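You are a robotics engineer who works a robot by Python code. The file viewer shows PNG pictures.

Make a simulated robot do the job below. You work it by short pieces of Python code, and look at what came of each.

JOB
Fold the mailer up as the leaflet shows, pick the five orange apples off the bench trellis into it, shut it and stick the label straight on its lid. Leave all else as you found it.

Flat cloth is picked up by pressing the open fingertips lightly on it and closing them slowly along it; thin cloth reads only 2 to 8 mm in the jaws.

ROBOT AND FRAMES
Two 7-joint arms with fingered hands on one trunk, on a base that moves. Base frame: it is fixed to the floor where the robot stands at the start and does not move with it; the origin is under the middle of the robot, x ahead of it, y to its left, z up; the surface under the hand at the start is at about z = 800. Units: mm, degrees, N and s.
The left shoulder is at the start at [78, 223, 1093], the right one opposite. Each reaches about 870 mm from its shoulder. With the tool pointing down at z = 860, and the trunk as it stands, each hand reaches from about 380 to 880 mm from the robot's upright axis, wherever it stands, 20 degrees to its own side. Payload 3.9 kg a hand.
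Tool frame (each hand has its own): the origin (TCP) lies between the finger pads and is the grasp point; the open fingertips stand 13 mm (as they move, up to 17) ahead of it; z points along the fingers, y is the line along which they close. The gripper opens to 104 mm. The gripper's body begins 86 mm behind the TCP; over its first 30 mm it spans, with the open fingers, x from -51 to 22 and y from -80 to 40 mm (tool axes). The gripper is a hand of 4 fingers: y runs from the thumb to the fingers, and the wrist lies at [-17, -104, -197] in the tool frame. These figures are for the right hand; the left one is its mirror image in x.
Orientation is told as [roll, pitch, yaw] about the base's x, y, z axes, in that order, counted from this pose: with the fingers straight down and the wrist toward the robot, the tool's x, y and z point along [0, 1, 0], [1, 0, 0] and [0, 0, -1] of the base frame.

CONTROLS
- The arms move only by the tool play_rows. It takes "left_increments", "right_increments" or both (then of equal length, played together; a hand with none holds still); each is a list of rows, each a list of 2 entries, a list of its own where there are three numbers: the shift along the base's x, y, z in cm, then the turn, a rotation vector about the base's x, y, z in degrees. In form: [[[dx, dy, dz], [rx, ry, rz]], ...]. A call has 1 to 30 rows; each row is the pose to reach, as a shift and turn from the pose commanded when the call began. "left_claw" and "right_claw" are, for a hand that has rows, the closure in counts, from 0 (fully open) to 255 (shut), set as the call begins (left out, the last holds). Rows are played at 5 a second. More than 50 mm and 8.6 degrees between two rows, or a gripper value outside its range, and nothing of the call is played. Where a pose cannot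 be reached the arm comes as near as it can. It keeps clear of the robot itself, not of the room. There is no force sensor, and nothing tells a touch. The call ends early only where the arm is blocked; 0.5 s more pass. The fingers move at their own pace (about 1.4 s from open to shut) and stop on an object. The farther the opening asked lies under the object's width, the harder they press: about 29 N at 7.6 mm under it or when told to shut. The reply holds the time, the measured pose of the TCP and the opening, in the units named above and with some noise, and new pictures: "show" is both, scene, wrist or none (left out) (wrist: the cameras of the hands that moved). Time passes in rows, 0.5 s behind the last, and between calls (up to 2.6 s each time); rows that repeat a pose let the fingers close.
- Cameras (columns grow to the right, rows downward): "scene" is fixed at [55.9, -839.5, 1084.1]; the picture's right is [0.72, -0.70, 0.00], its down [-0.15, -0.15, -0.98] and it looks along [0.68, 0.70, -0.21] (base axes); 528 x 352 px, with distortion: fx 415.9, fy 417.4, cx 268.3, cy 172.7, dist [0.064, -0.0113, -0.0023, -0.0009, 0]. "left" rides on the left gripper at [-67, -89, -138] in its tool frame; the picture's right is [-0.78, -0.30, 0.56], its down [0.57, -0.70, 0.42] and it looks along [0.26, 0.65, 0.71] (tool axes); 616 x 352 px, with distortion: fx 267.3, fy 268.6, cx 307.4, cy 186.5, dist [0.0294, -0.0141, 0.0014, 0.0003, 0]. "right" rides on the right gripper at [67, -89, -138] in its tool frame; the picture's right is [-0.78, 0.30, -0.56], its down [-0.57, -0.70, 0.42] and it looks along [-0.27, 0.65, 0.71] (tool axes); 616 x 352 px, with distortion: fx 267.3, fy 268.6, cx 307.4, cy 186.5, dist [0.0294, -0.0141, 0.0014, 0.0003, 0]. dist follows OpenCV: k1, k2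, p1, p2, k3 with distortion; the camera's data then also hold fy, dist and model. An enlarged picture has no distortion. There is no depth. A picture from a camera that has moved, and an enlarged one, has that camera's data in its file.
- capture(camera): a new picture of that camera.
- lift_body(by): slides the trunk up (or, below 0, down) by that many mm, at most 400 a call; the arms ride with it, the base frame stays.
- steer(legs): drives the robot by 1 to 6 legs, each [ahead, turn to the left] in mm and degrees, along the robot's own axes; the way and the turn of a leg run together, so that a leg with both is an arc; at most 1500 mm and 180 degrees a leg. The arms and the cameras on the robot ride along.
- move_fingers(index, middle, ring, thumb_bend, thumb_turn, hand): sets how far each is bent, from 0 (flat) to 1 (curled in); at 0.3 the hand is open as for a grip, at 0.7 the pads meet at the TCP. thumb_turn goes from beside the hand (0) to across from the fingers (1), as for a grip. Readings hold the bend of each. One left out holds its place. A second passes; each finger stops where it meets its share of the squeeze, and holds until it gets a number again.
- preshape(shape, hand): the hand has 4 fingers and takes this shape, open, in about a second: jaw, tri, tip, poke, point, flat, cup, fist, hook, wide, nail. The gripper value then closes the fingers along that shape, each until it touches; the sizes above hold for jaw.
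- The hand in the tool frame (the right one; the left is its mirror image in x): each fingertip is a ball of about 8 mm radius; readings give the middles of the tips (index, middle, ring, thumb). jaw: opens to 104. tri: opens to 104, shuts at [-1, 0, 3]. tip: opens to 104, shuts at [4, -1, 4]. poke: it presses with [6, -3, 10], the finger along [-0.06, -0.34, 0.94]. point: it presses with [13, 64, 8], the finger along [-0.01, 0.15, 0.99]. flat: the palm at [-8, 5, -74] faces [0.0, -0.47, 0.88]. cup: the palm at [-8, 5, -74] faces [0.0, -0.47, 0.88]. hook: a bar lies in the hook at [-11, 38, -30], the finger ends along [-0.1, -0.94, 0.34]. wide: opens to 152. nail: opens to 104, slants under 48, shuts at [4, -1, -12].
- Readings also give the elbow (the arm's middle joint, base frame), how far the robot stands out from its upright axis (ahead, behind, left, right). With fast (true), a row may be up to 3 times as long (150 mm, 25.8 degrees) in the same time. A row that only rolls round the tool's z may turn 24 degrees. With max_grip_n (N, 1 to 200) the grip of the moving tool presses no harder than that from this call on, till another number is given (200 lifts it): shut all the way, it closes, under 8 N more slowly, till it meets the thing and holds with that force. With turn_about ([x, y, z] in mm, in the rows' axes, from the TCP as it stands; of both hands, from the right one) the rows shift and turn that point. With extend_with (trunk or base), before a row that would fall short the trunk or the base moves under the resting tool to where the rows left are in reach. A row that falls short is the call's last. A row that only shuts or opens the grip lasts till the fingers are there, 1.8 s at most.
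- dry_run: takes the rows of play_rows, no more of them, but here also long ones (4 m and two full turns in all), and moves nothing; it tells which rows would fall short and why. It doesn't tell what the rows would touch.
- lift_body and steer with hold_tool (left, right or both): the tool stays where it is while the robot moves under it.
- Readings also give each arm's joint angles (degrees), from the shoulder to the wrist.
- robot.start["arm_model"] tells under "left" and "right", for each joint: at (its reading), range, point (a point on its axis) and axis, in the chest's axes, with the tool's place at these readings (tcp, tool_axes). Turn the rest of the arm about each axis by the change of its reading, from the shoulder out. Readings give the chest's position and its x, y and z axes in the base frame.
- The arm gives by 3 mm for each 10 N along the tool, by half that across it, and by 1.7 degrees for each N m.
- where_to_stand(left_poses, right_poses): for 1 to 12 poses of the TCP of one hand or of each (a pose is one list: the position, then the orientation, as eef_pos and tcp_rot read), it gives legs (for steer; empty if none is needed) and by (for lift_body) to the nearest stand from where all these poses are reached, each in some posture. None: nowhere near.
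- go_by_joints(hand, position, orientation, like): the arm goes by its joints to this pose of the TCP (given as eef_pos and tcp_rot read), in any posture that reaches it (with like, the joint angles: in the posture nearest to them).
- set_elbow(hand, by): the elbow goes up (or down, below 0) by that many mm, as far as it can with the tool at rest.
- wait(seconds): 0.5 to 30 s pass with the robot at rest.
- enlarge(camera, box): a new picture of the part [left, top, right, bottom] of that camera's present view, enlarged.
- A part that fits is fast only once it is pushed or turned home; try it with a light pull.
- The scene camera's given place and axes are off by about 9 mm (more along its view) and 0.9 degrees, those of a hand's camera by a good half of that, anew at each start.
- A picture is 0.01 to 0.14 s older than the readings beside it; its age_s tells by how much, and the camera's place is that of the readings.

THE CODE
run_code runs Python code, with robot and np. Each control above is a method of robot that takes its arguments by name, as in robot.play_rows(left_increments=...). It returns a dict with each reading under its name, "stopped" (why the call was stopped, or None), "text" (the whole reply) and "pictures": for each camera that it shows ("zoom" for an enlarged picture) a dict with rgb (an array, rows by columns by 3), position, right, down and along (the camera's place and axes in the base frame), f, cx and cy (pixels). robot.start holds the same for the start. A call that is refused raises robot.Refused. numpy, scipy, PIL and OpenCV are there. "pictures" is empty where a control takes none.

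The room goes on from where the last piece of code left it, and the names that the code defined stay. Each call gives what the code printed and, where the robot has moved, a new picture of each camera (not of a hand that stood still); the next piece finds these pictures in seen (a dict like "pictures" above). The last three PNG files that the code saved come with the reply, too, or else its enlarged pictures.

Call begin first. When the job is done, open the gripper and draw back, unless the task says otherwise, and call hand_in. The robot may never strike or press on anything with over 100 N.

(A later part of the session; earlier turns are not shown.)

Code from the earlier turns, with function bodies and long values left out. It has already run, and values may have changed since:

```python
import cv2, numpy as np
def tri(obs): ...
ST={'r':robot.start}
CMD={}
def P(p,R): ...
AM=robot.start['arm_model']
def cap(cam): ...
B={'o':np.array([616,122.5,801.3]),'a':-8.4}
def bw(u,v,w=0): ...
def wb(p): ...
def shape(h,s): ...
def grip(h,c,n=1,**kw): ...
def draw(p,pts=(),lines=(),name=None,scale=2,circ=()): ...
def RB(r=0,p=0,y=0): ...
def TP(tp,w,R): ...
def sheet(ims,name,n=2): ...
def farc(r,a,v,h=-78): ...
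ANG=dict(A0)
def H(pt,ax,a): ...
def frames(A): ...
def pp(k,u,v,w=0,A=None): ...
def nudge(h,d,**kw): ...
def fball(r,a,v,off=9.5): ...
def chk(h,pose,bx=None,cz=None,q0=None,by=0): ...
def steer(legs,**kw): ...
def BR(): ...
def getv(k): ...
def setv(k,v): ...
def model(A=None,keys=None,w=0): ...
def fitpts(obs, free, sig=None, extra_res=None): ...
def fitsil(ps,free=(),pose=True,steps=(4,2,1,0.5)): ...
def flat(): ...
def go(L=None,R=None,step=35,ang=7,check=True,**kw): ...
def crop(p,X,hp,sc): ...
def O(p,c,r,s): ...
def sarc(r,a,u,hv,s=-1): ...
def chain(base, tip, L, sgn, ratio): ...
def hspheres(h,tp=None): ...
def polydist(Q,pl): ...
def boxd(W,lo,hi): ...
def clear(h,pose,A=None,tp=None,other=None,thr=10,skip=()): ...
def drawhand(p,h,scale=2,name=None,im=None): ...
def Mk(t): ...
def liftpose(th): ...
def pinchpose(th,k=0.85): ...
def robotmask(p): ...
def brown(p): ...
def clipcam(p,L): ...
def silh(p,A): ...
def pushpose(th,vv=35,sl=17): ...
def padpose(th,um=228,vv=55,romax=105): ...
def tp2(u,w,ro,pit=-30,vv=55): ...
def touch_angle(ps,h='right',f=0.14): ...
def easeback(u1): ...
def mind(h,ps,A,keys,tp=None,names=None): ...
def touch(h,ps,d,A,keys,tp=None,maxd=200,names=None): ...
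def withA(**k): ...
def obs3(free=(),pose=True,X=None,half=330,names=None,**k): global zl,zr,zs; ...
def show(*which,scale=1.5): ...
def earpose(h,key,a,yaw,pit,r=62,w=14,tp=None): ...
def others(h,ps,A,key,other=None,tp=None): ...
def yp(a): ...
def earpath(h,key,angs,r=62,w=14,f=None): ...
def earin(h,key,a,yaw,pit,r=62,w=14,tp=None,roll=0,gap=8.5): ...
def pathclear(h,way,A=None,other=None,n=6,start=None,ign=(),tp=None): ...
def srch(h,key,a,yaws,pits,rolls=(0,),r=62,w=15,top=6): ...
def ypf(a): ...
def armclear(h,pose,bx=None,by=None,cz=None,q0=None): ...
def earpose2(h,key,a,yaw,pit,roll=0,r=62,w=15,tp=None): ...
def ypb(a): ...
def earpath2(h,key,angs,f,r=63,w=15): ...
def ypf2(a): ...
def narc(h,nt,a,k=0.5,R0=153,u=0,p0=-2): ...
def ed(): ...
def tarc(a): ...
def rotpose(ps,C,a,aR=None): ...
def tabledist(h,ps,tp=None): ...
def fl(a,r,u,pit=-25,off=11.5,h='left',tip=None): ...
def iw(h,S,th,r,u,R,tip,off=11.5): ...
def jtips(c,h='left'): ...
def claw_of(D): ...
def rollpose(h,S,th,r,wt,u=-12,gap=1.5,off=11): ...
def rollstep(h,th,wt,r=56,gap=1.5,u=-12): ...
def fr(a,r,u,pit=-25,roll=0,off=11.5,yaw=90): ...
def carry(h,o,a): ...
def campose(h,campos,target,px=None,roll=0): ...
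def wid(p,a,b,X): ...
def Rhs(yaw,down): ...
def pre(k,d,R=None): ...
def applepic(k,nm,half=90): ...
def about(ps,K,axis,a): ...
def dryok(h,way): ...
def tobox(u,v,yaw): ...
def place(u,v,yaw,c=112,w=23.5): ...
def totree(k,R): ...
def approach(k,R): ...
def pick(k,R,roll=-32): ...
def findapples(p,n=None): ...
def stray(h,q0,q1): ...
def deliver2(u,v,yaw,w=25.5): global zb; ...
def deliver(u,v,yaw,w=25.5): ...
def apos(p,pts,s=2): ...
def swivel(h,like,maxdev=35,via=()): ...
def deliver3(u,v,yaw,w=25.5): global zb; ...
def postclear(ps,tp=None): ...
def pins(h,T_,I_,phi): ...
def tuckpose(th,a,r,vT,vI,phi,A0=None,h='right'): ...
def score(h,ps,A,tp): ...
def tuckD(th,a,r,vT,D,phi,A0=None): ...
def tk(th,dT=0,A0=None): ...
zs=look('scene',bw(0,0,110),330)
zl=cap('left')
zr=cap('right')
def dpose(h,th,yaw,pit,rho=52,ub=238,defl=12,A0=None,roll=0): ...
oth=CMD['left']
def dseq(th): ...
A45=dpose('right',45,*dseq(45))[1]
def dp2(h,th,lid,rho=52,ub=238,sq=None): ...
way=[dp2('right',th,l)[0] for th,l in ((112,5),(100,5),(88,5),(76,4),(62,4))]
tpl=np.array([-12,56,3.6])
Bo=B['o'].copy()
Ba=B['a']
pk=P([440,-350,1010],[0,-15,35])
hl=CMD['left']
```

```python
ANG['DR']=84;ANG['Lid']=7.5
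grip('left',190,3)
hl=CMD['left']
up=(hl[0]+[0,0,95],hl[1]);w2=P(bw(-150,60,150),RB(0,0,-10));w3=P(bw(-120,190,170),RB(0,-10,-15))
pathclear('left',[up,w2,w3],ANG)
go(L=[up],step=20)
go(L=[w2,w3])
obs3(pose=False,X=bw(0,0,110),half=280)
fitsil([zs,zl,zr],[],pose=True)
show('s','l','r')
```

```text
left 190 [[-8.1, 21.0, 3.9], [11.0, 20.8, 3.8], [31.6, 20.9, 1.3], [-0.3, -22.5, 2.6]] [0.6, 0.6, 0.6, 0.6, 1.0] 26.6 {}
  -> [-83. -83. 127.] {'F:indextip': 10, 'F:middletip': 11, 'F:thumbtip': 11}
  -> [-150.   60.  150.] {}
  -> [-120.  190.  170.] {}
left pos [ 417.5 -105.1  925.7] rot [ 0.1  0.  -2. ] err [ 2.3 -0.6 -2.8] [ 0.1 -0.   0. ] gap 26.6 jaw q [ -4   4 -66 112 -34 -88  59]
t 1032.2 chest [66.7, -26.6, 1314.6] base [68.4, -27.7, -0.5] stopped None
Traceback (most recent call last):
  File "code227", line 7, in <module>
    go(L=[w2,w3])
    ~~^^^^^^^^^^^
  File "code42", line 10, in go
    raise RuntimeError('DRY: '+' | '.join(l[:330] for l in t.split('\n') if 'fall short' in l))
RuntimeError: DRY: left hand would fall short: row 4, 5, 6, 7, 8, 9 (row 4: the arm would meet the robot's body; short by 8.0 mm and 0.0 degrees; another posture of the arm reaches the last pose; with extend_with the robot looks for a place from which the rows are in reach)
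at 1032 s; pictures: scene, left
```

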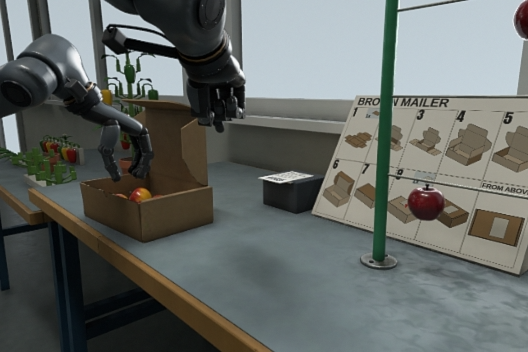

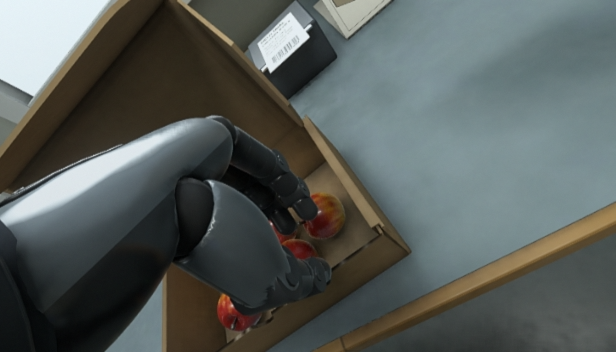

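```python
w2=P(bw(-90,100,130),RB(0,0,-15));w3=P(bw(-70,240,140),RB(0,-10,-35))
pathclear('left',[w2,w3],ANG)
print(dryok('left',[w2,w3]))
go(L=[w2,w3])
obs3(pose=False,X=bw(0,0,110),half=280)
fitsil([zs,zl,zr],[],pose=True)
show('s','l','r')
```

```text
-> [-90. 100. 130.] {}
  -> [-70. 240. 140.] {}
ok
left pos [411.1 217.8 941.8] rot [  0.1  -9.9 -32.2] err [-0.8 -1.2  0.3] [ 0.1  0.  -0.1] gap 26.6 jaw q [-44  81 -15 137  -3 -15  52]
t 1035.1 chest [66.9, -26.6, 1316.8] base [68.4, -27.7, -0.6] stopped None
{'x': 494.0, 'y': -17.2, 'a': 2.2}
at 1035 s; pictures: scene, left, a.png, b.png, c.png
```

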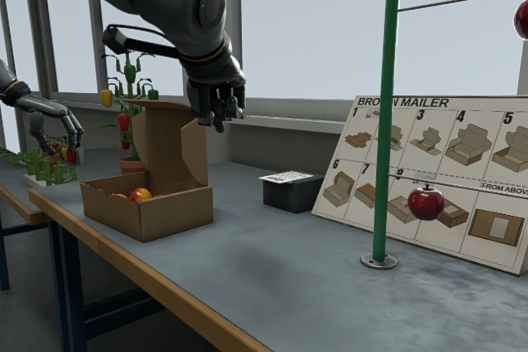

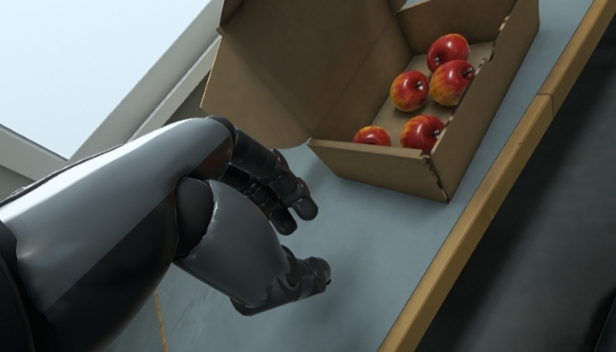

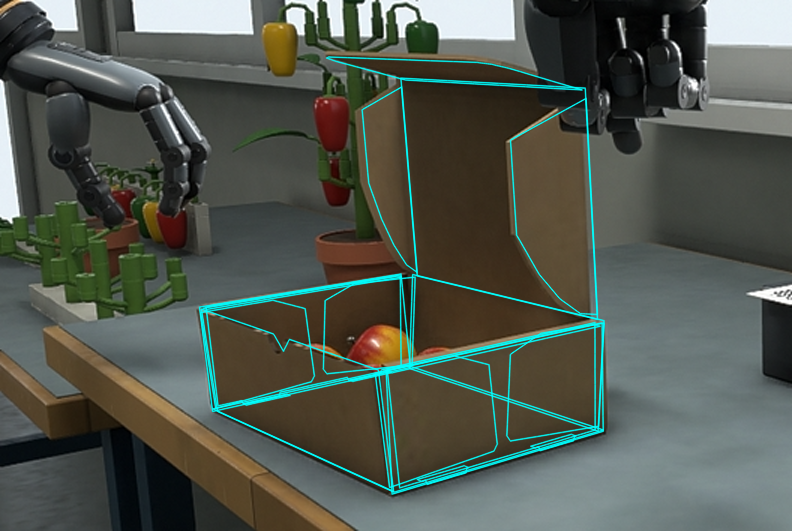

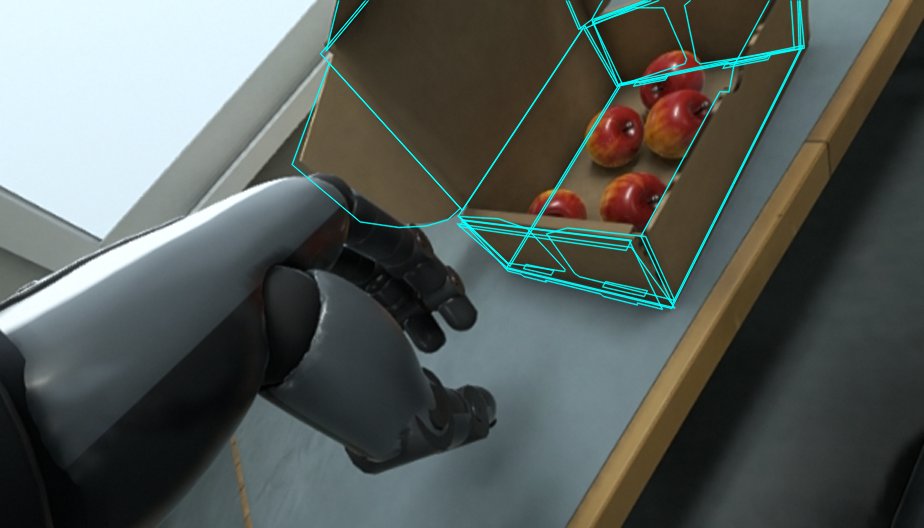

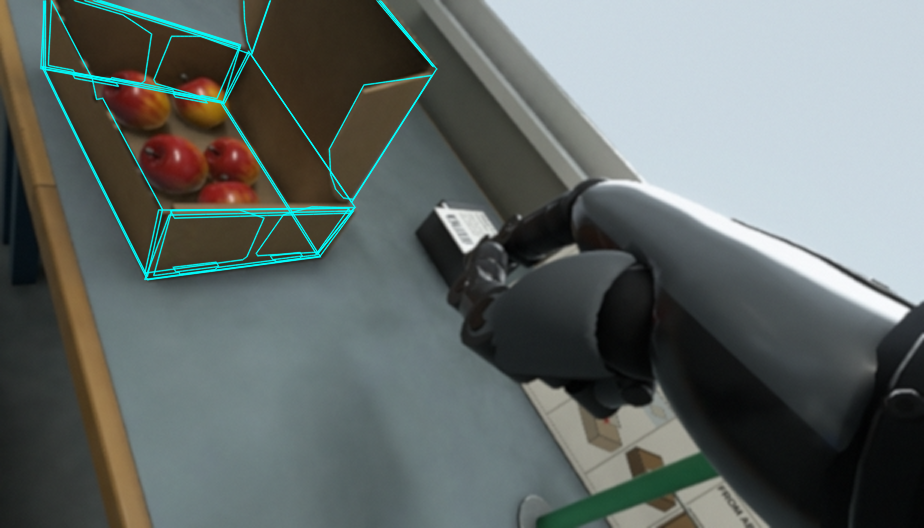

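```python
pr=[(137,101),(201,102),(173,164),(231,161),(229,207)];pl=[(633,202),(558,218),(678,124),(614,137),(673,82)]
AP=[]
for a,b in zip(pr,pl):
    try:
        X=tri([(zr,a[0]/1.5,a[1]/1.5),(zl,b[0]/1.5,b[1]/1.5)])
    except Exception as e:
        print(e);break
    X=X[0] if isinstance(X,tuple) else X
    AP.append(wb(X));print(wb(X).round())
ANG['DL']=5
shape('left','point')
pL=P(bw(60,300,170),RB(0,-45,-90))
pathclear('left',[pL],ANG);print(dryok('left',[pL]),chk('left',pL))
```

```text
[-32.  59.  27.]
[31. 78. 25.]
[-32. -22.  25.]
[ 22. -14.  26.]
[ -5. -76.  26.]
left point [[-12.8, 65.0, -1.4], [10.9, -7.8, -50.9], [30.8, -10.0, -57.5], [-20.7, 31.7, -26.3]] [0.27, 0.96, 0.97, 0.96, 0.83] 0.0
  -> [ 60. 300. 170.] {}
ok q [ 21.  62. -48.  56. -19.  91.  55.] e 0 0 elbow [ 245.  433. 1183.] wrist [ 551.  498. 1037.]
at 1037 s; pictures: scene, left
```

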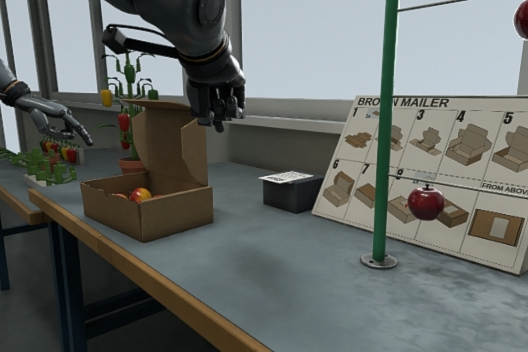

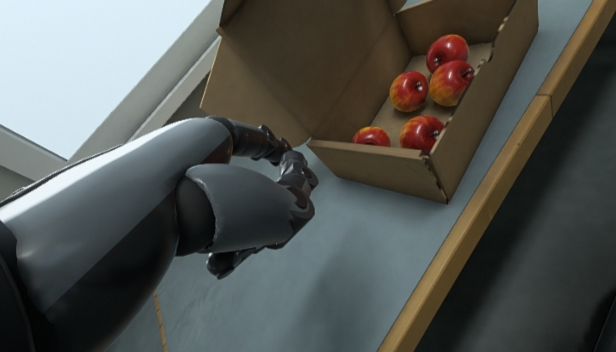

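```python
pL=P(bw(30,265,150),RB(0,-40,-85))
pathclear('left',[pL],ANG);print(dryok('left',[pL]),chk('left',pL))
go(L=[pL])
shape('right','jaw');grip('right',200,4,max_grip_n=200)
print(ST['r']['left_fingertips'])
holdR=P(bw(-84,88,38),RB(0,0,0));upR=(holdR[0]+[0,0,90],holdR[1])
w1=P(bw(-95,-170,140),RB(0,0,15));w2=P(bw(-92,0,130),RB(0,0,5))
pathclear('right',[w1,w2,upR,holdR],ANG,CMD['left']);print(dryok('right',[w1,w2,upR,holdR]))
```

```text
-> [ 30. 265. 150.] {}
ok q [ 10.  68. -44.  75. -20.  73.  55.] e 0 0 elbow [ 199.  454. 1195.] wrist [ 505.  456. 1035.]
left pos [517.2 248.1 951.8] rot [  0.1 -40.  -83.2] err [ 3.2 -0.7  0.3] [ 0.  -0.1 -0.3] gap 95.8 point q [ 14  72 -53  77 -13  72  51]
t 1039.0 chest [68.3, -26.7, 1317.3] base [68.4, -27.7, -0.6] stopped None
right jaw [[12.3, 56.6, 2.8], [-10.7, 50.5, 4.4], [-34.1, 51.8, 2.5], [1.1, -55.2, 2.7]] [0.31, 0.37, 0.35, 0.35, 0.97] 93.1
right 200 [[8.0, 18.6, 3.4], [-11.6, 19.2, 4.7], [-30.7, 19.5, -0.1], [0.5, -20.1, 3.7]] [0.61, 0.61, 0.61, 0.62, 1.0] 22.5 {}
[[-13.2, 63.2, 0.6], [10.6, -6.8, -54.9], [29.7, -8.9, -61.5], [-19.7, 30.0, -25.3]]
  -> [ -95. -170.  140.] {}
  -> [-92.  -0. 130.] {}
  -> [-84.  88. 128.] {}
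  -> [-84.  88.  38.] {'F:indextip': 8, 'F:middletip': 8, 'F:ringtip': 9, 'F:thumbtip': 9}
['right hand would fall short: row 5 (row 5: joint 4 at its end (1 is at the shoulder); short by 25.0 mm and 3.0 degrees; another posture of the arm reaches the last pose; with extend_with the robot looks for a place from which the rows are in reach)']
at 1043 s; pictures: scene, left
```

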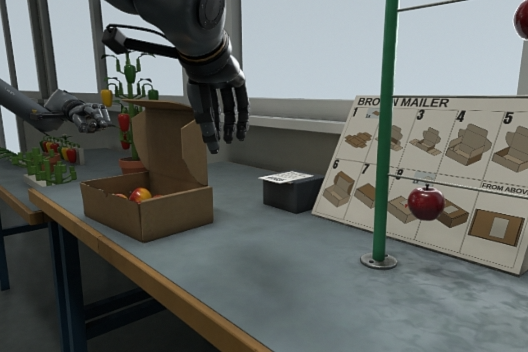

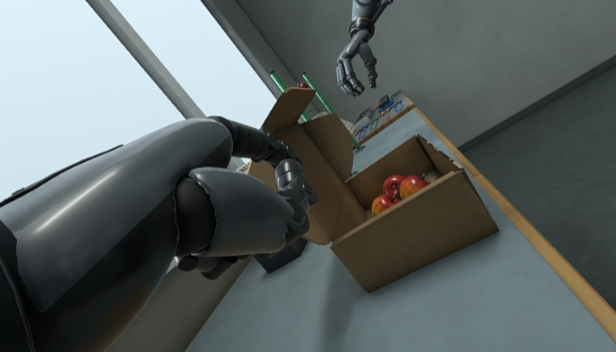

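```python
w0=P(bw(-50,-290,120),RB(0,0,30));w1=P(bw(-75,-170,115),RB(0,5,20));w2=P(bw(-84,0,118),RB(0,0,5));upR=(holdR[0]+[0,0,80],holdR[1])
pathclear('right',[w0,w1,w2,upR,holdR],ANG,CMD['left']);print(dryok('right',[w0,w1,w2,upR,holdR]))
```

```text
-> [ -50. -290.  120.] {}
  -> [ -75. -170.  115.] {}
  -> [-84.  -0. 118.] {}
  -> [-84.  88. 118.] {}
  -> [-84.  88.  38.] {'F:indextip': 8, 'F:middletip': 8, 'F:thumbtip': 9, 'F:ringtip': 9}
ok
at 1043 s; pictures: scene
```

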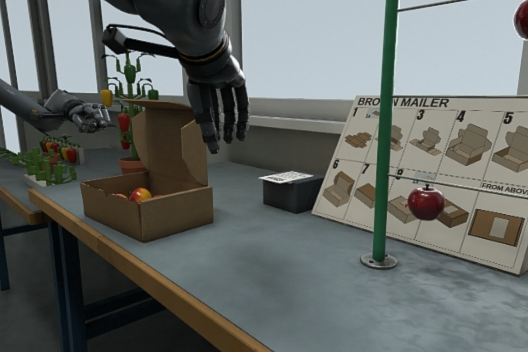

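```python
holdR=P(bw(-85,90,40),RB(0,0,0));upR=(holdR[0]+[0,0,75],holdR[1])
go(R=[w0,w1,w2,upR])
obs3(pose=False,X=bw(0,0,110),half=280)
fitsil([zs,zl,zr],[],pose=True)
show('s','l','r')
```

```text
right pos [407.1  68.  914.8] rot [0.2 0.3 2.4] err [ 1.4 -1.5 -1.7] [0.2 0.3 0.2] gap 22.5 jaw q [ -3   3 -69 108 -35 -87  61]
t 1046.1 chest [67.3, -27.0, 1314.7] base [68.4, -27.7, -0.5] stopped None
{'x': 492.0, 'y': -21.2, 'a': 1.9}
at 1046 s; pictures: scene, right, a.png, b.png, c.png
```

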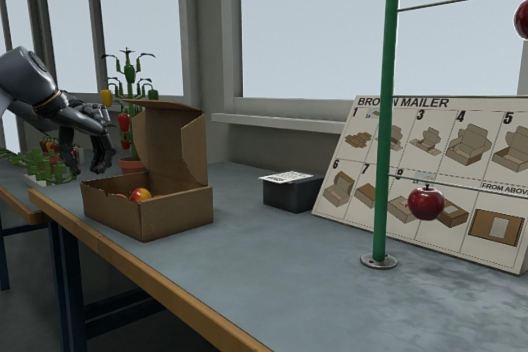

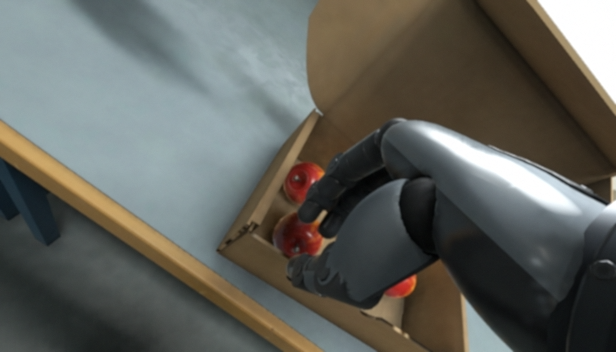

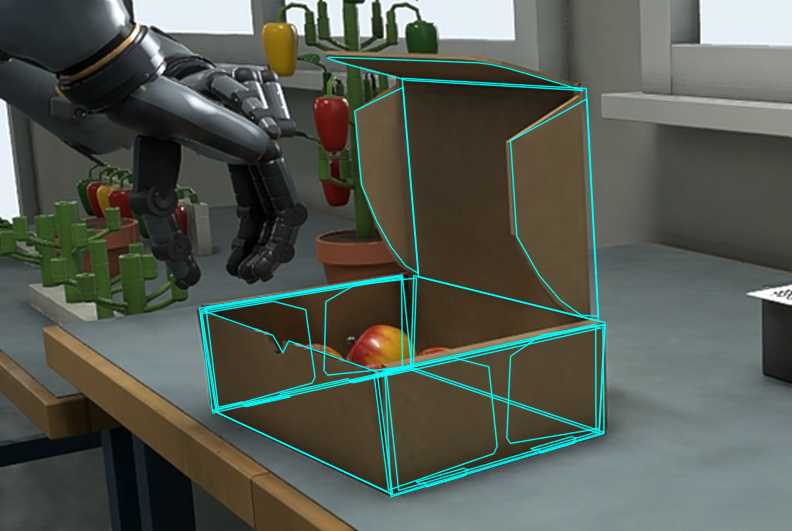

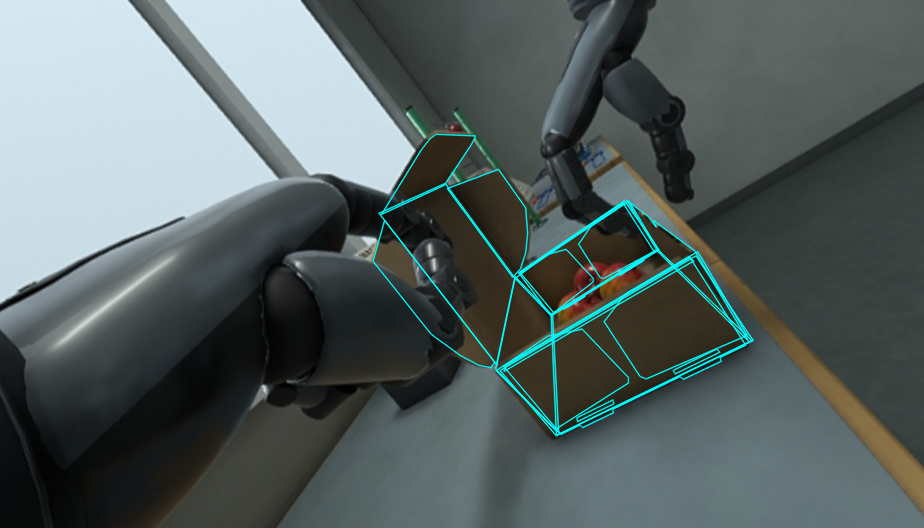

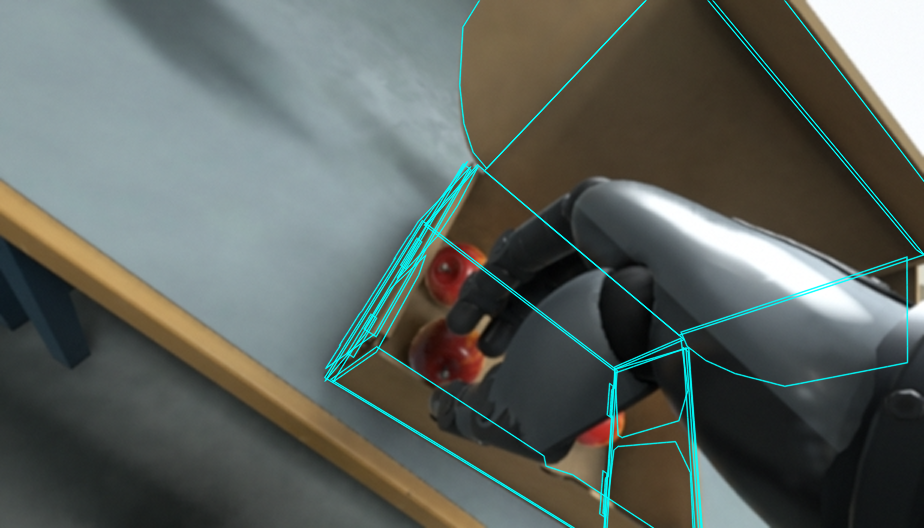

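```python
B['o'][:2]=[493,-19.5];B['a']=2.0
holdR=P(bw(-84.5,89,38),RB(0,0,0))
go(R=[holdR],step=15)
grip('right',255,4,max_grip_n=200)
obs3(pose=False,X=bw(0,0,110),half=280)
fitsil([zs,zl,zr],[],pose=True)
show('s','l','r')
oth=CMD['right']
for th in (-14,0,15,30,45,60,75,90,105,115,122):
    ps_,A=dp2('left',th,7.5+ (12*np.cos(np.radians(th))*np.clip(th/25,0,1)) + (3 if th>60 else 0))
    if th<0: A['DL']=ANG['DL']
    print(th,wb(ps_[0]).round(),clear('left',ps_,A,other=oth,thr=14),chk('left',ps_))
```

```text
right pos [406.6  67.  840.1] rot [0.1 0.5 2. ] err [1.2 0.5 0.6] [ 0.1  0.5 -0. ] gap 22.0 jaw q [ -4   6 -69  98 -35 -77  69]
t 1047.7 chest [66.7, -26.8, 1315.3] base [68.4, -27.7, -0.5] stopped None
right 255 [[7.3, 6.7, 2.8], [-11.3, 6.7, 2.4], [-29.8, 7.0, 0.1], [-1.1, -5.8, 1.8]] [0.71, 0.7, 0.7, 0.71, 1.0] 0.0 {}
{'x': 492.0, 'y': -23.0, 'a': 2.3}
-14 [131. 209. 115.] {} q [ 46.  37. -77.  20. -14.  98.  48.] e 0 0 elbow [ 361.  316. 1159.] wrist [ 659.  393. 1000.]
0 [119. 212. 114.] {'DL:index': 1, 'DL:indextip': 0} q [ 43.  41. -72.  27. -17.  96.  49.] e 0 0 elbow [ 348.  336. 1159.] wrist [647. 397. 996.]
15 [ 95. 212. 112.] {'DL:index': 7, 'DL:indextip': 0} q [ 38.  46. -68.  39. -19.  92.  50.] e 0 0 elbow [ 324.  364. 1159.] wrist [624. 398. 989.]
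30 [ 77. 207. 106.] {'DL:index': 10, 'DL:indextip': 0} q [ 35.  47. -67.  42. -18.  92.  48.] e 0 0 elbow [ 312.  369. 1152.] wrist [606. 396. 972.]
45 [ 66. 199. 103.] {'DL:index': 12, 'DL:indextip': 0} q [ 32.  47. -65.  45. -17.  91.  48.] e 0 0 elbow [ 301.  373. 1146.] wrist [592. 391. 960.]
60 [ 58. 189. 101.] {'DL:index': 14, 'DL:indextip': 0} q [ 30.  47. -64.  47. -16.  90.  47.] e 0 0 elbow [ 293.  374. 1140.] wrist [581. 383. 949.]
75 [ 48. 176.  98.] {'DL:indextip': 0} q [ 25.  48. -62.  54. -14.  85.  46.] e 0 0 elbow [ 272.  384. 1134.] wrist [556. 374. 937.]
90 [ 43. 162.  99.] {'DL:indextip': 0} q [ 20.  49. -58.  61. -11.  78.  45.] e 0 0 elbow [ 248.  392. 1128.] wrist [529. 362. 928.]
105 [ 40. 150. 102.] {'DL:indextip': 0} q [ 11.  52. -53.  74.  -7.  64.  42.] e 0 0 elbow [ 208.  407. 1127.] wrist [488. 347. 931.]
115 [ 40. 141. 104.] {'DL:indextip': 0} q [  5.  52. -49.  80.  -6.  57.  40.] e 0 0 elbow [ 185.  408. 1122.] wrist [466. 333. 933.]
122 [ 41. 135. 105.] {'DL:indextip': 0} q [  1.  51. -45.  85.  -5.  51.  38.] e 0 0 elbow [ 167.  406. 1116.] wrist [449. 321. 934.]
at 1050 s; pictures: scene, right, a.png, b.png, c.png
```

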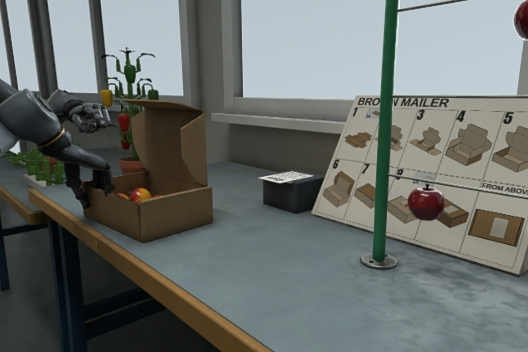

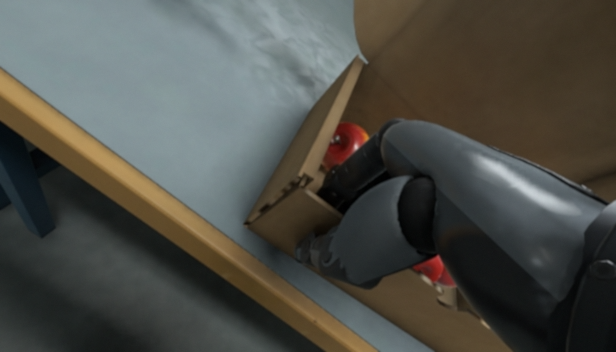

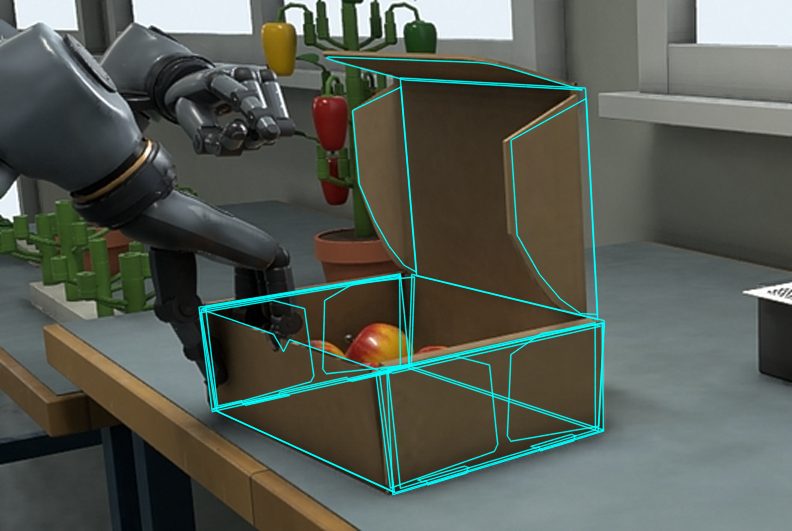

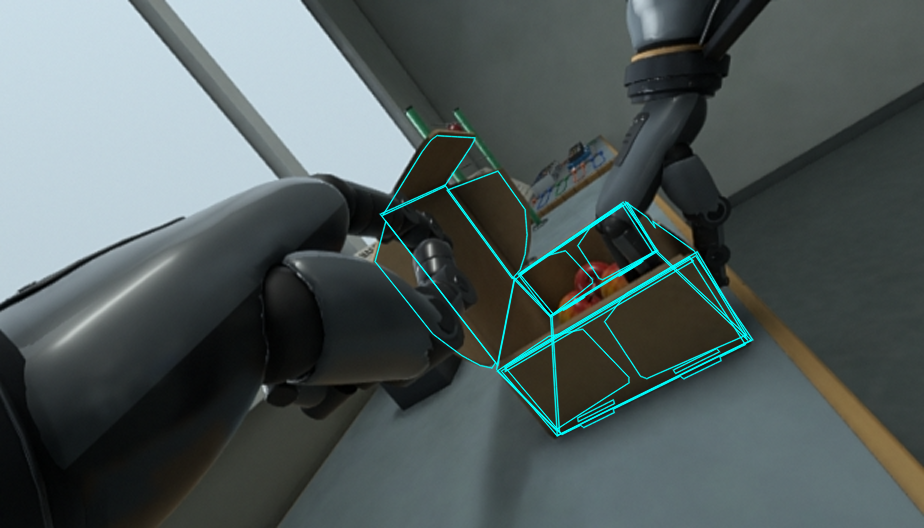

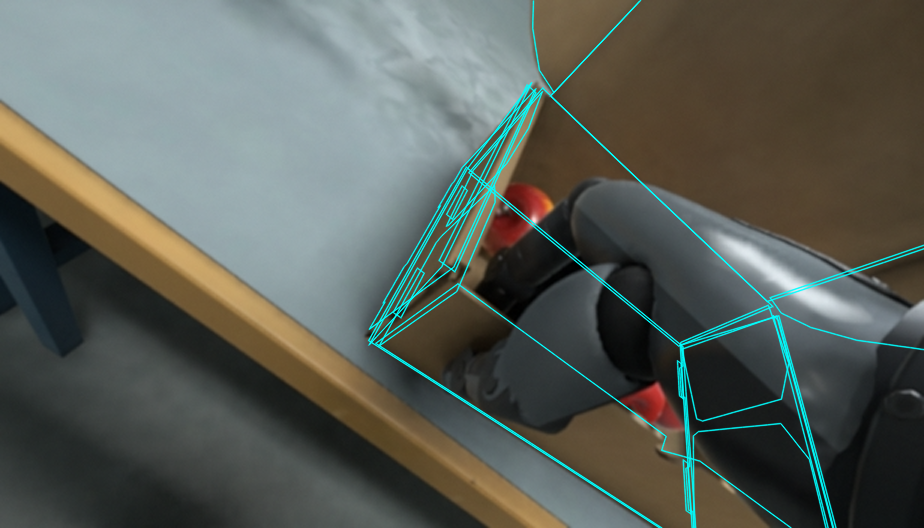

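```python
B['o'][:2]=[492,-21.5];ANG['Lid']=8;ANG['DR']=85
p0,A=dp2('left',-12,8)
pa=(p0[0]+BR()@np.array([0,55,10]),p0[1])
pathclear('left',[pa,p0],ANG,oth);print(dryok('left',[pa,p0]))
go(L=[pa,p0])
zl0=cap('left');draw(zl0,lines=model(),name='c.png',scale=1.5)
print(ST['r']['left_fingertips'][0])
lidf=lambda th: np.interp(th,[0,25,45,60,90,112,124],[8,18,18,16,12,9,7])
way=[dp2('left',th,lidf(th))[0] for th in (0,10,20,30,38,45)]
go(L=way,step=10)
A45=withA(DL=45,Lid=lidf(45))
obs3(pose=False,X=bw(0,0,110),half=280)
for p_,n in ((zs,'a'),(zl,'b')): draw(p_,lines=model(A45),name=n+'.png',scale=1.5)
```

```text
-> [129. 264. 125.] {}
  -> [129. 209. 115.] {}
['left hand would fall short: row 3 (row 3: the arm is stretched; short by 7.0 mm and 1.0 degrees; another posture of the arm reaches the last pose; with extend_with the robot looks for a place from which the rows are in reach)']
Traceback (most recent call last):
  File "code234", line 5, in <module>
    go(L=[pa,p0])
    ~~^^^^^^^^^^^
  File "code42", line 10, in go
    raise RuntimeError('DRY: '+' | '.join(l[:330] for l in t.split('\n') if 'fall short' in l))
RuntimeError: DRY: left hand would fall short: row 3 (row 3: the arm is stretched; short by 7.0 mm and 1.0 degrees; another posture of the arm reaches the last pose; with extend_with the robot looks for a place from which the rows are in reach)
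at 1050 s; pictures: scene
```

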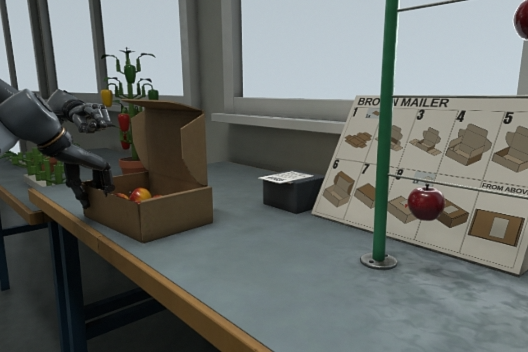

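```python
def dseqL(th):
    return np.interp(th,[-14,15,30,60,75,90,105,115,124],[95,97,98,97,94,88,78,72,66]),np.interp(th,[-14,15,30,60,90,124],[-36,-40,-44,-50,-55,-55])
p0,A=dp2('left',-12,8,sq=dseqL)
pa=(p0[0]+BR()@np.array([0,50,10]),RB(0,-36,-90))
pathclear('left',[pa,p0],ANG,oth);print(dryok('left',[pa,p0]))
go(L=[pa,p0])
zl0=cap('left');draw(zl0,lines=model(),name='c.png',scale=1.5)
print(ST['r']['left_fingertips'][0])
lidf=lambda th: np.interp(th,[0,25,45,60,90,112,124],[8,18,18,16,12,9,7])
way=[dp2('left',th,lidf(th),sq=dseqL)[0] for th in (0,10,20,30,38,45)]
go(L=way,step=10)
A45=withA(DL=45,Lid=lidf(45))
obs3(pose=False,X=bw(0,0,110),half=280)
for p_,n in ((zs,'a'),(zl,'b')): draw(p_,lines=model(A45),name=n+'.png',scale=1.5)
```

```text
-> [125. 264. 129.] {}
  -> [125. 214. 119.] {}
ok
left pos [612.2 197.  920.6] rot [  0.1 -36.  -92.8] err [ 3.7 -0.1  0.3] [ 0.3 -0.1  0.1] gap 95.8 point q [ 39  48 -66  41 -22  84  55]
t 1051.6 chest [67.2, -27.1, 1315.3] base [68.4, -27.7, -0.6] stopped None
[-13.2, 63.2, 0.6]
left pos [549.6 182.8 903.1] rot [  0.  -47.  -94.8] err [2.8 1.7 0.1] [ 0.  -0.   0.4] gap 95.8 point q [ 30  48 -63  48 -18  88  48]
t 1054.0 chest [66.8, -26.9, 1315.2] base [68.4, -27.7, -0.5] stopped None
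at 1054 s; pictures: scene, left, c.png, a.png, b.png
```

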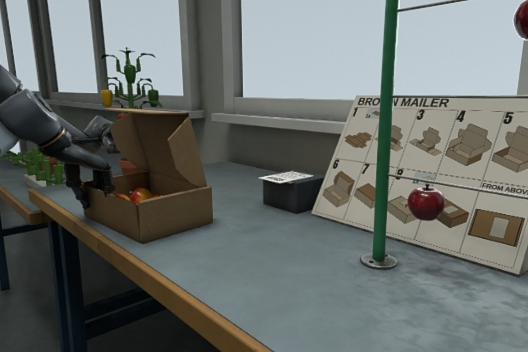

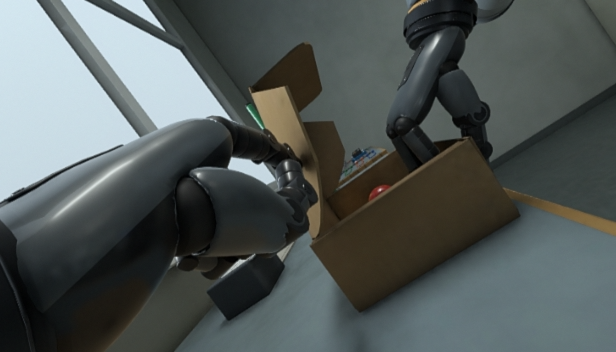

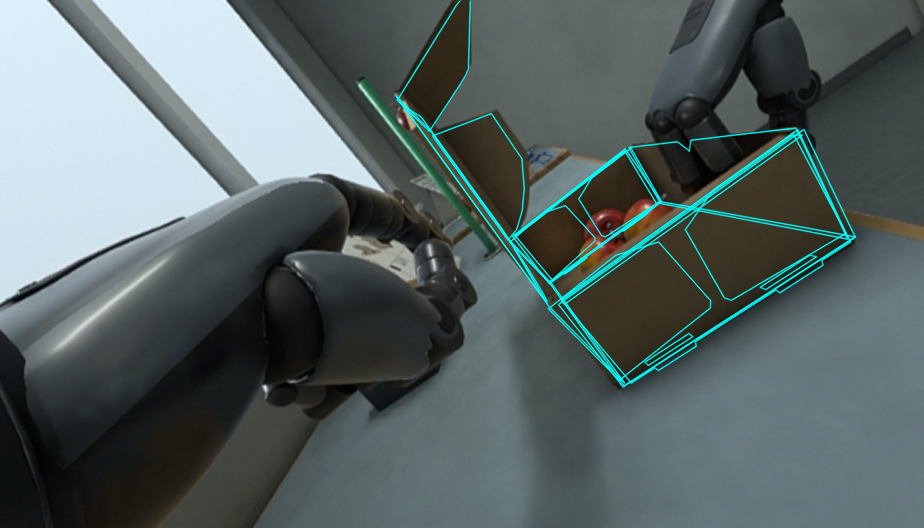

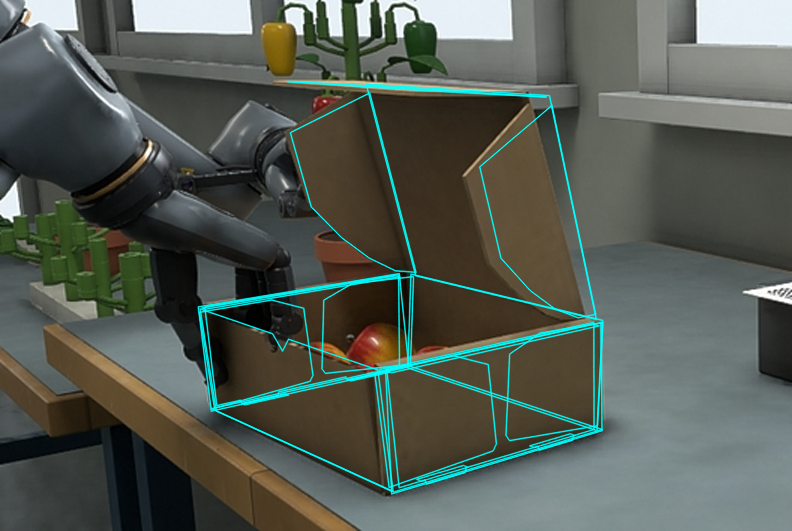

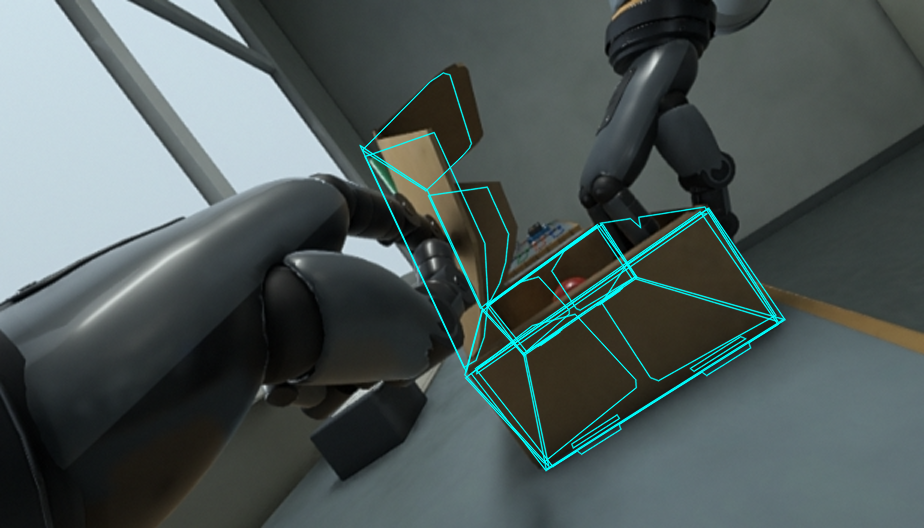

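```python
lidf=lambda th: np.interp(th,[45,60,90,112,124],[20,20,15,12,9])
way=[dp2('left',th,lidf(th),sq=dseqL)[0] for th in (52,60,68,75,82,90)]
go(L=way,step=10)
A90=withA(DL=88,Lid=18)
obs3(pose=False,X=bw(0,0,110),half=280)
for p_,n in ((zs,'a'),(zl,'b'),(zr,'c')): draw(p_,lines=model(A90),name=n+'.png',scale=1.5)
```

```text
left pos [523.6 141.8 897.6] rot [ -0.4 -55.  -85.6] err [0.6 1.3 0.5] [-0.   0.2 -0.2] gap 0.0 point q [ 18  49 -56  61 -13  78  45]
t 1055.9 chest [66.6, -26.8, 1315.3] base [68.4, -27.7, -0.5] stopped None
at 1056 s; pictures: scene, left, a.png, b.png, c.png
```

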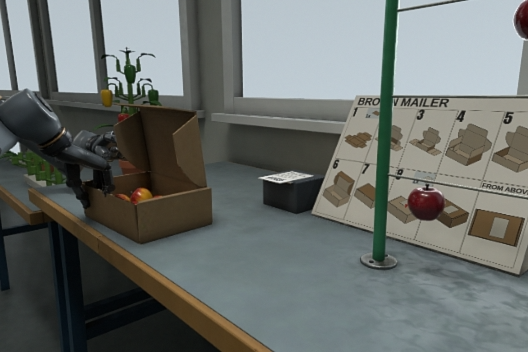

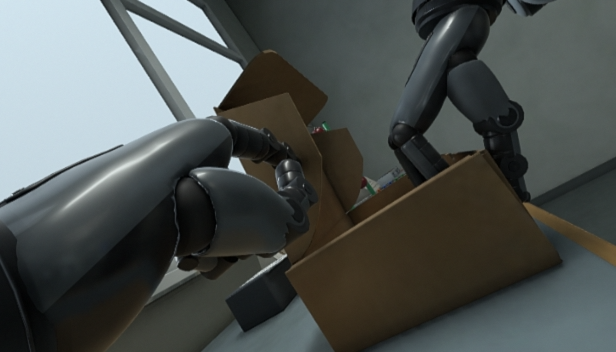

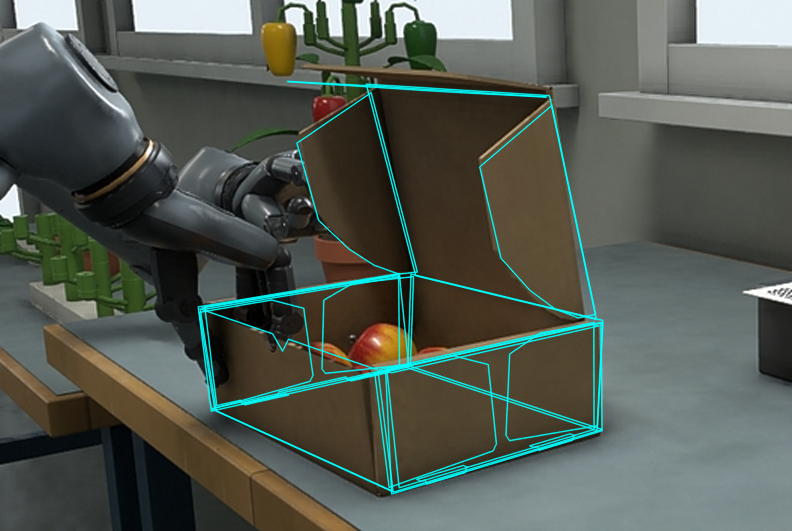

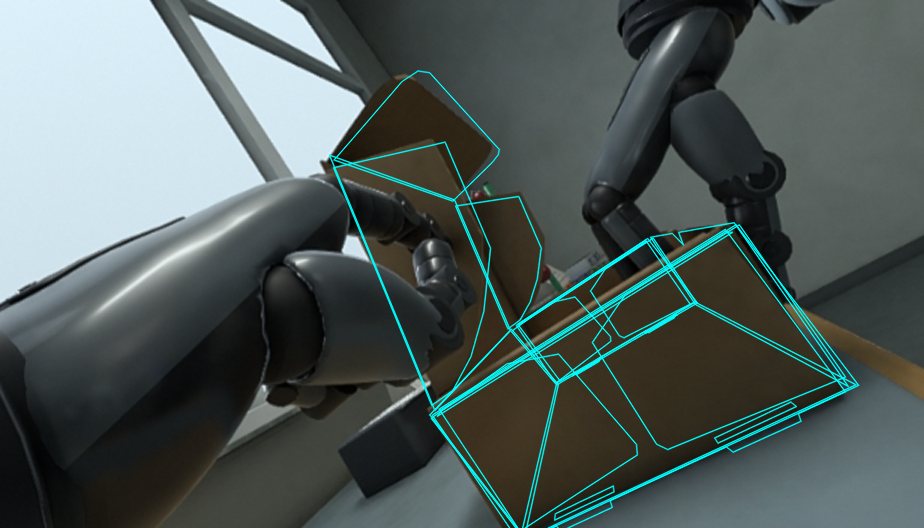

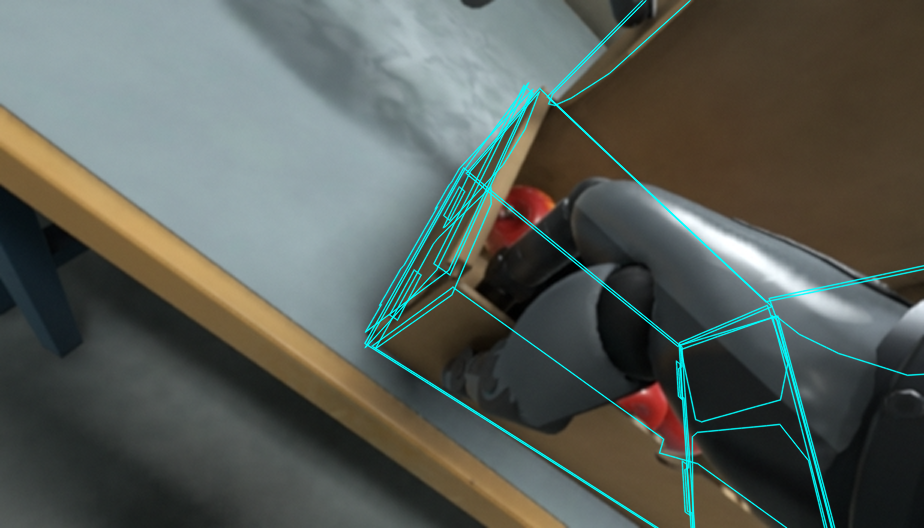

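```python
ANG['DL']=87;ANG['Lid']=15
fitsil([zs,zl,zr],['Lid','Bk'],pose=True)
way=[dp2('left',th,ANG['Lid']-d,sq=dseqL)[0] for th,d in ((97,1),(104,2),(112,3))]
for w_,th in zip(way,(97,104,112)): print(clear('left',w_,withA(DL=th,Lid=ANG['Lid']-2),other=oth,thr=12))
go(L=way,step=10)
ANG['DL']=111;ANG['Lid']-=2
obs3(pose=False,X=bw(0,0,110),half=280)
fitsil([zs,zl,zr],['Lid'],pose=True)
show('s','l','r')
```

```text
{'x': 490.0, 'y': -25.5, 'a': -0.4, 'Lid': 14.2, 'Bk': 84.6}
{'DL:indextip': 0}
{'DL:indextip': 0}
{'DL:indextip': -1}
left pos [522.9 118.9 900.2] rot [  0.1 -55.  -74.3] err [0.8 0.9 0.7] [ 0.  -0.1 -0. ] gap 96.0 point q [  8  50 -50  76 -10  62  42]
t 1057.3 chest [66.7, -26.8, 1315.2] base [68.4, -27.7, -0.5] stopped None
{'x': 486.5, 'y': -27.0, 'a': -2.7, 'Lid': 9.2}
at 1057 s; pictures: scene, left, a.png, b.png, c.png
```

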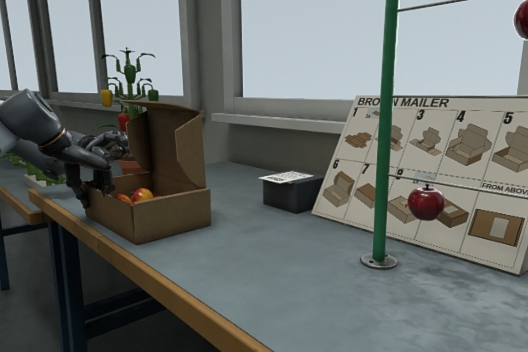

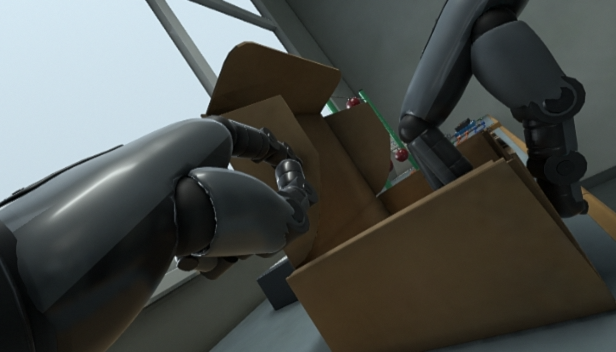

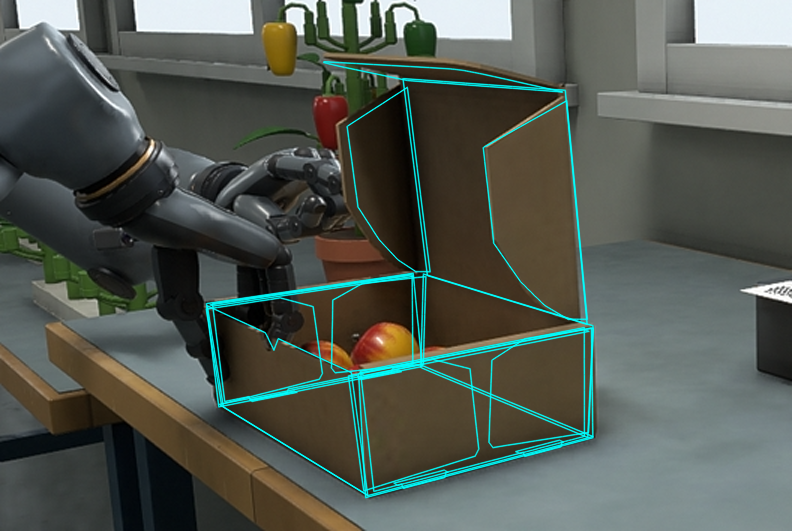

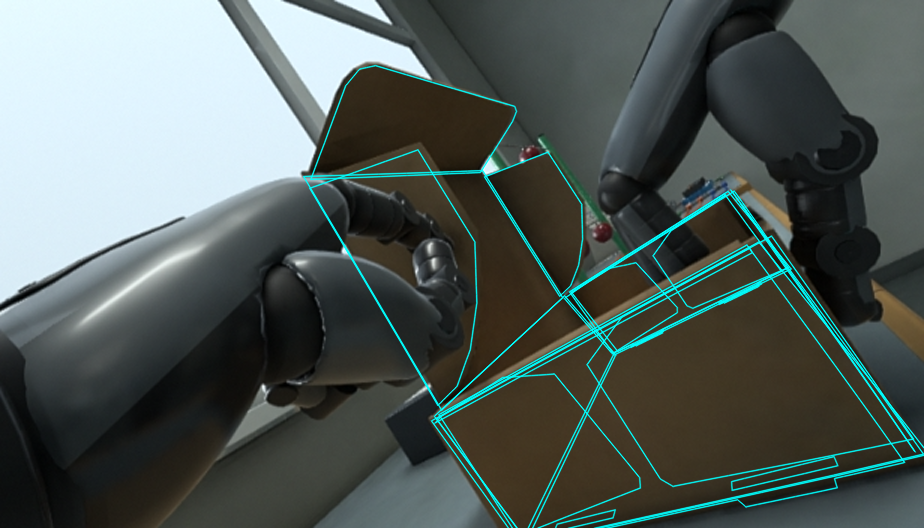

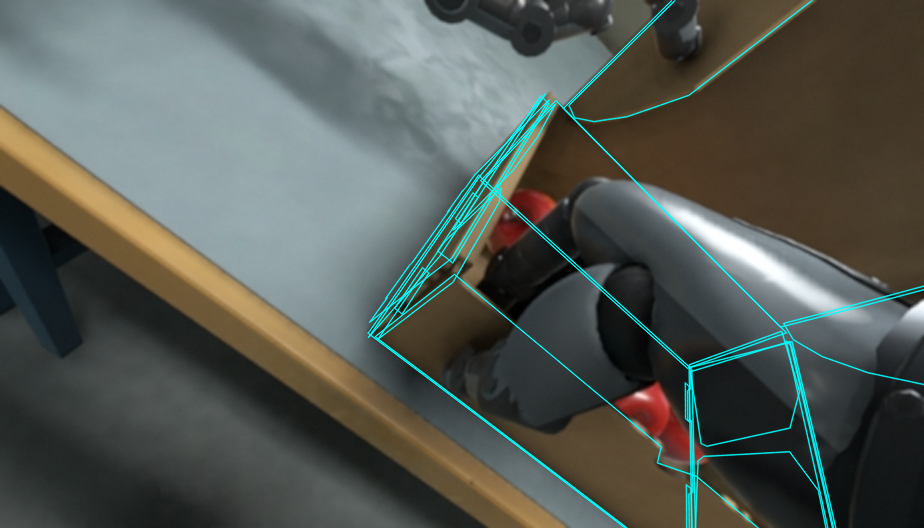

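```python
way=[dp2('left',th,l,sq=dseqL)[0] for th,l in ((117,9),(124,7))]
go(L=way,step=8)
ANG['DL']=122;ANG['Lid']=7
obs3(pose=False,X=bw(0,0,110),half=280)
fitsil([zs,zl,zr],['Lid'],pose=True)
draw(zr,lines=model(),name='a.png',scale=1.5)
way=[dp2('left',th,l,sq=dseqL)[0] for th,l in ((112,9),(100,10),(88,10),(76,10),(60,10))]
go(L=way,step=12)
ANG['DL']=82;ANG['Lid']=10
obs3(pose=False,X=bw(0,0,110),half=280)
fitsil([zs,zl,zr],['Lid'],pose=True)
draw(zs,lines=model(),name='b.png',scale=1.5);draw(zr,lines=model(),name='c.png',scale=1.5)
```

```text
left pos [527.9 102.9 904.9] rot [  0.5 -54.9 -69.1] err [1.1 0.4 0.6] [ 0.2 -0.2 -0. ] gap 96.0 point q [  4  49 -46  82  -9  54  40]
t 1058.5 chest [66.2, -26.9, 1315.3] base [68.4, -27.7, -0.6] stopped None
{'x': 481.5, 'y': -31.0, 'a': -4.5, 'Lid': 4.0}
left pos [558.2 151.  904.9] rot [   0.3  -49.8 -101.6] err [ 2.8  0.3 -1.4] [ 0.2 -0.2  0.1] gap 0.0 point q [ 36  40 -67  36 -18  97  47]
t 1061.2 chest [66.6, -26.8, 1315.2] base [68.4, -27.7, -0.5] stopped None
{'x': 482.5, 'y': -29.5, 'a': -5.4, 'Lid': 7.0}
at 1061 s; pictures: scene, left, a.png, b.png, c.png
```

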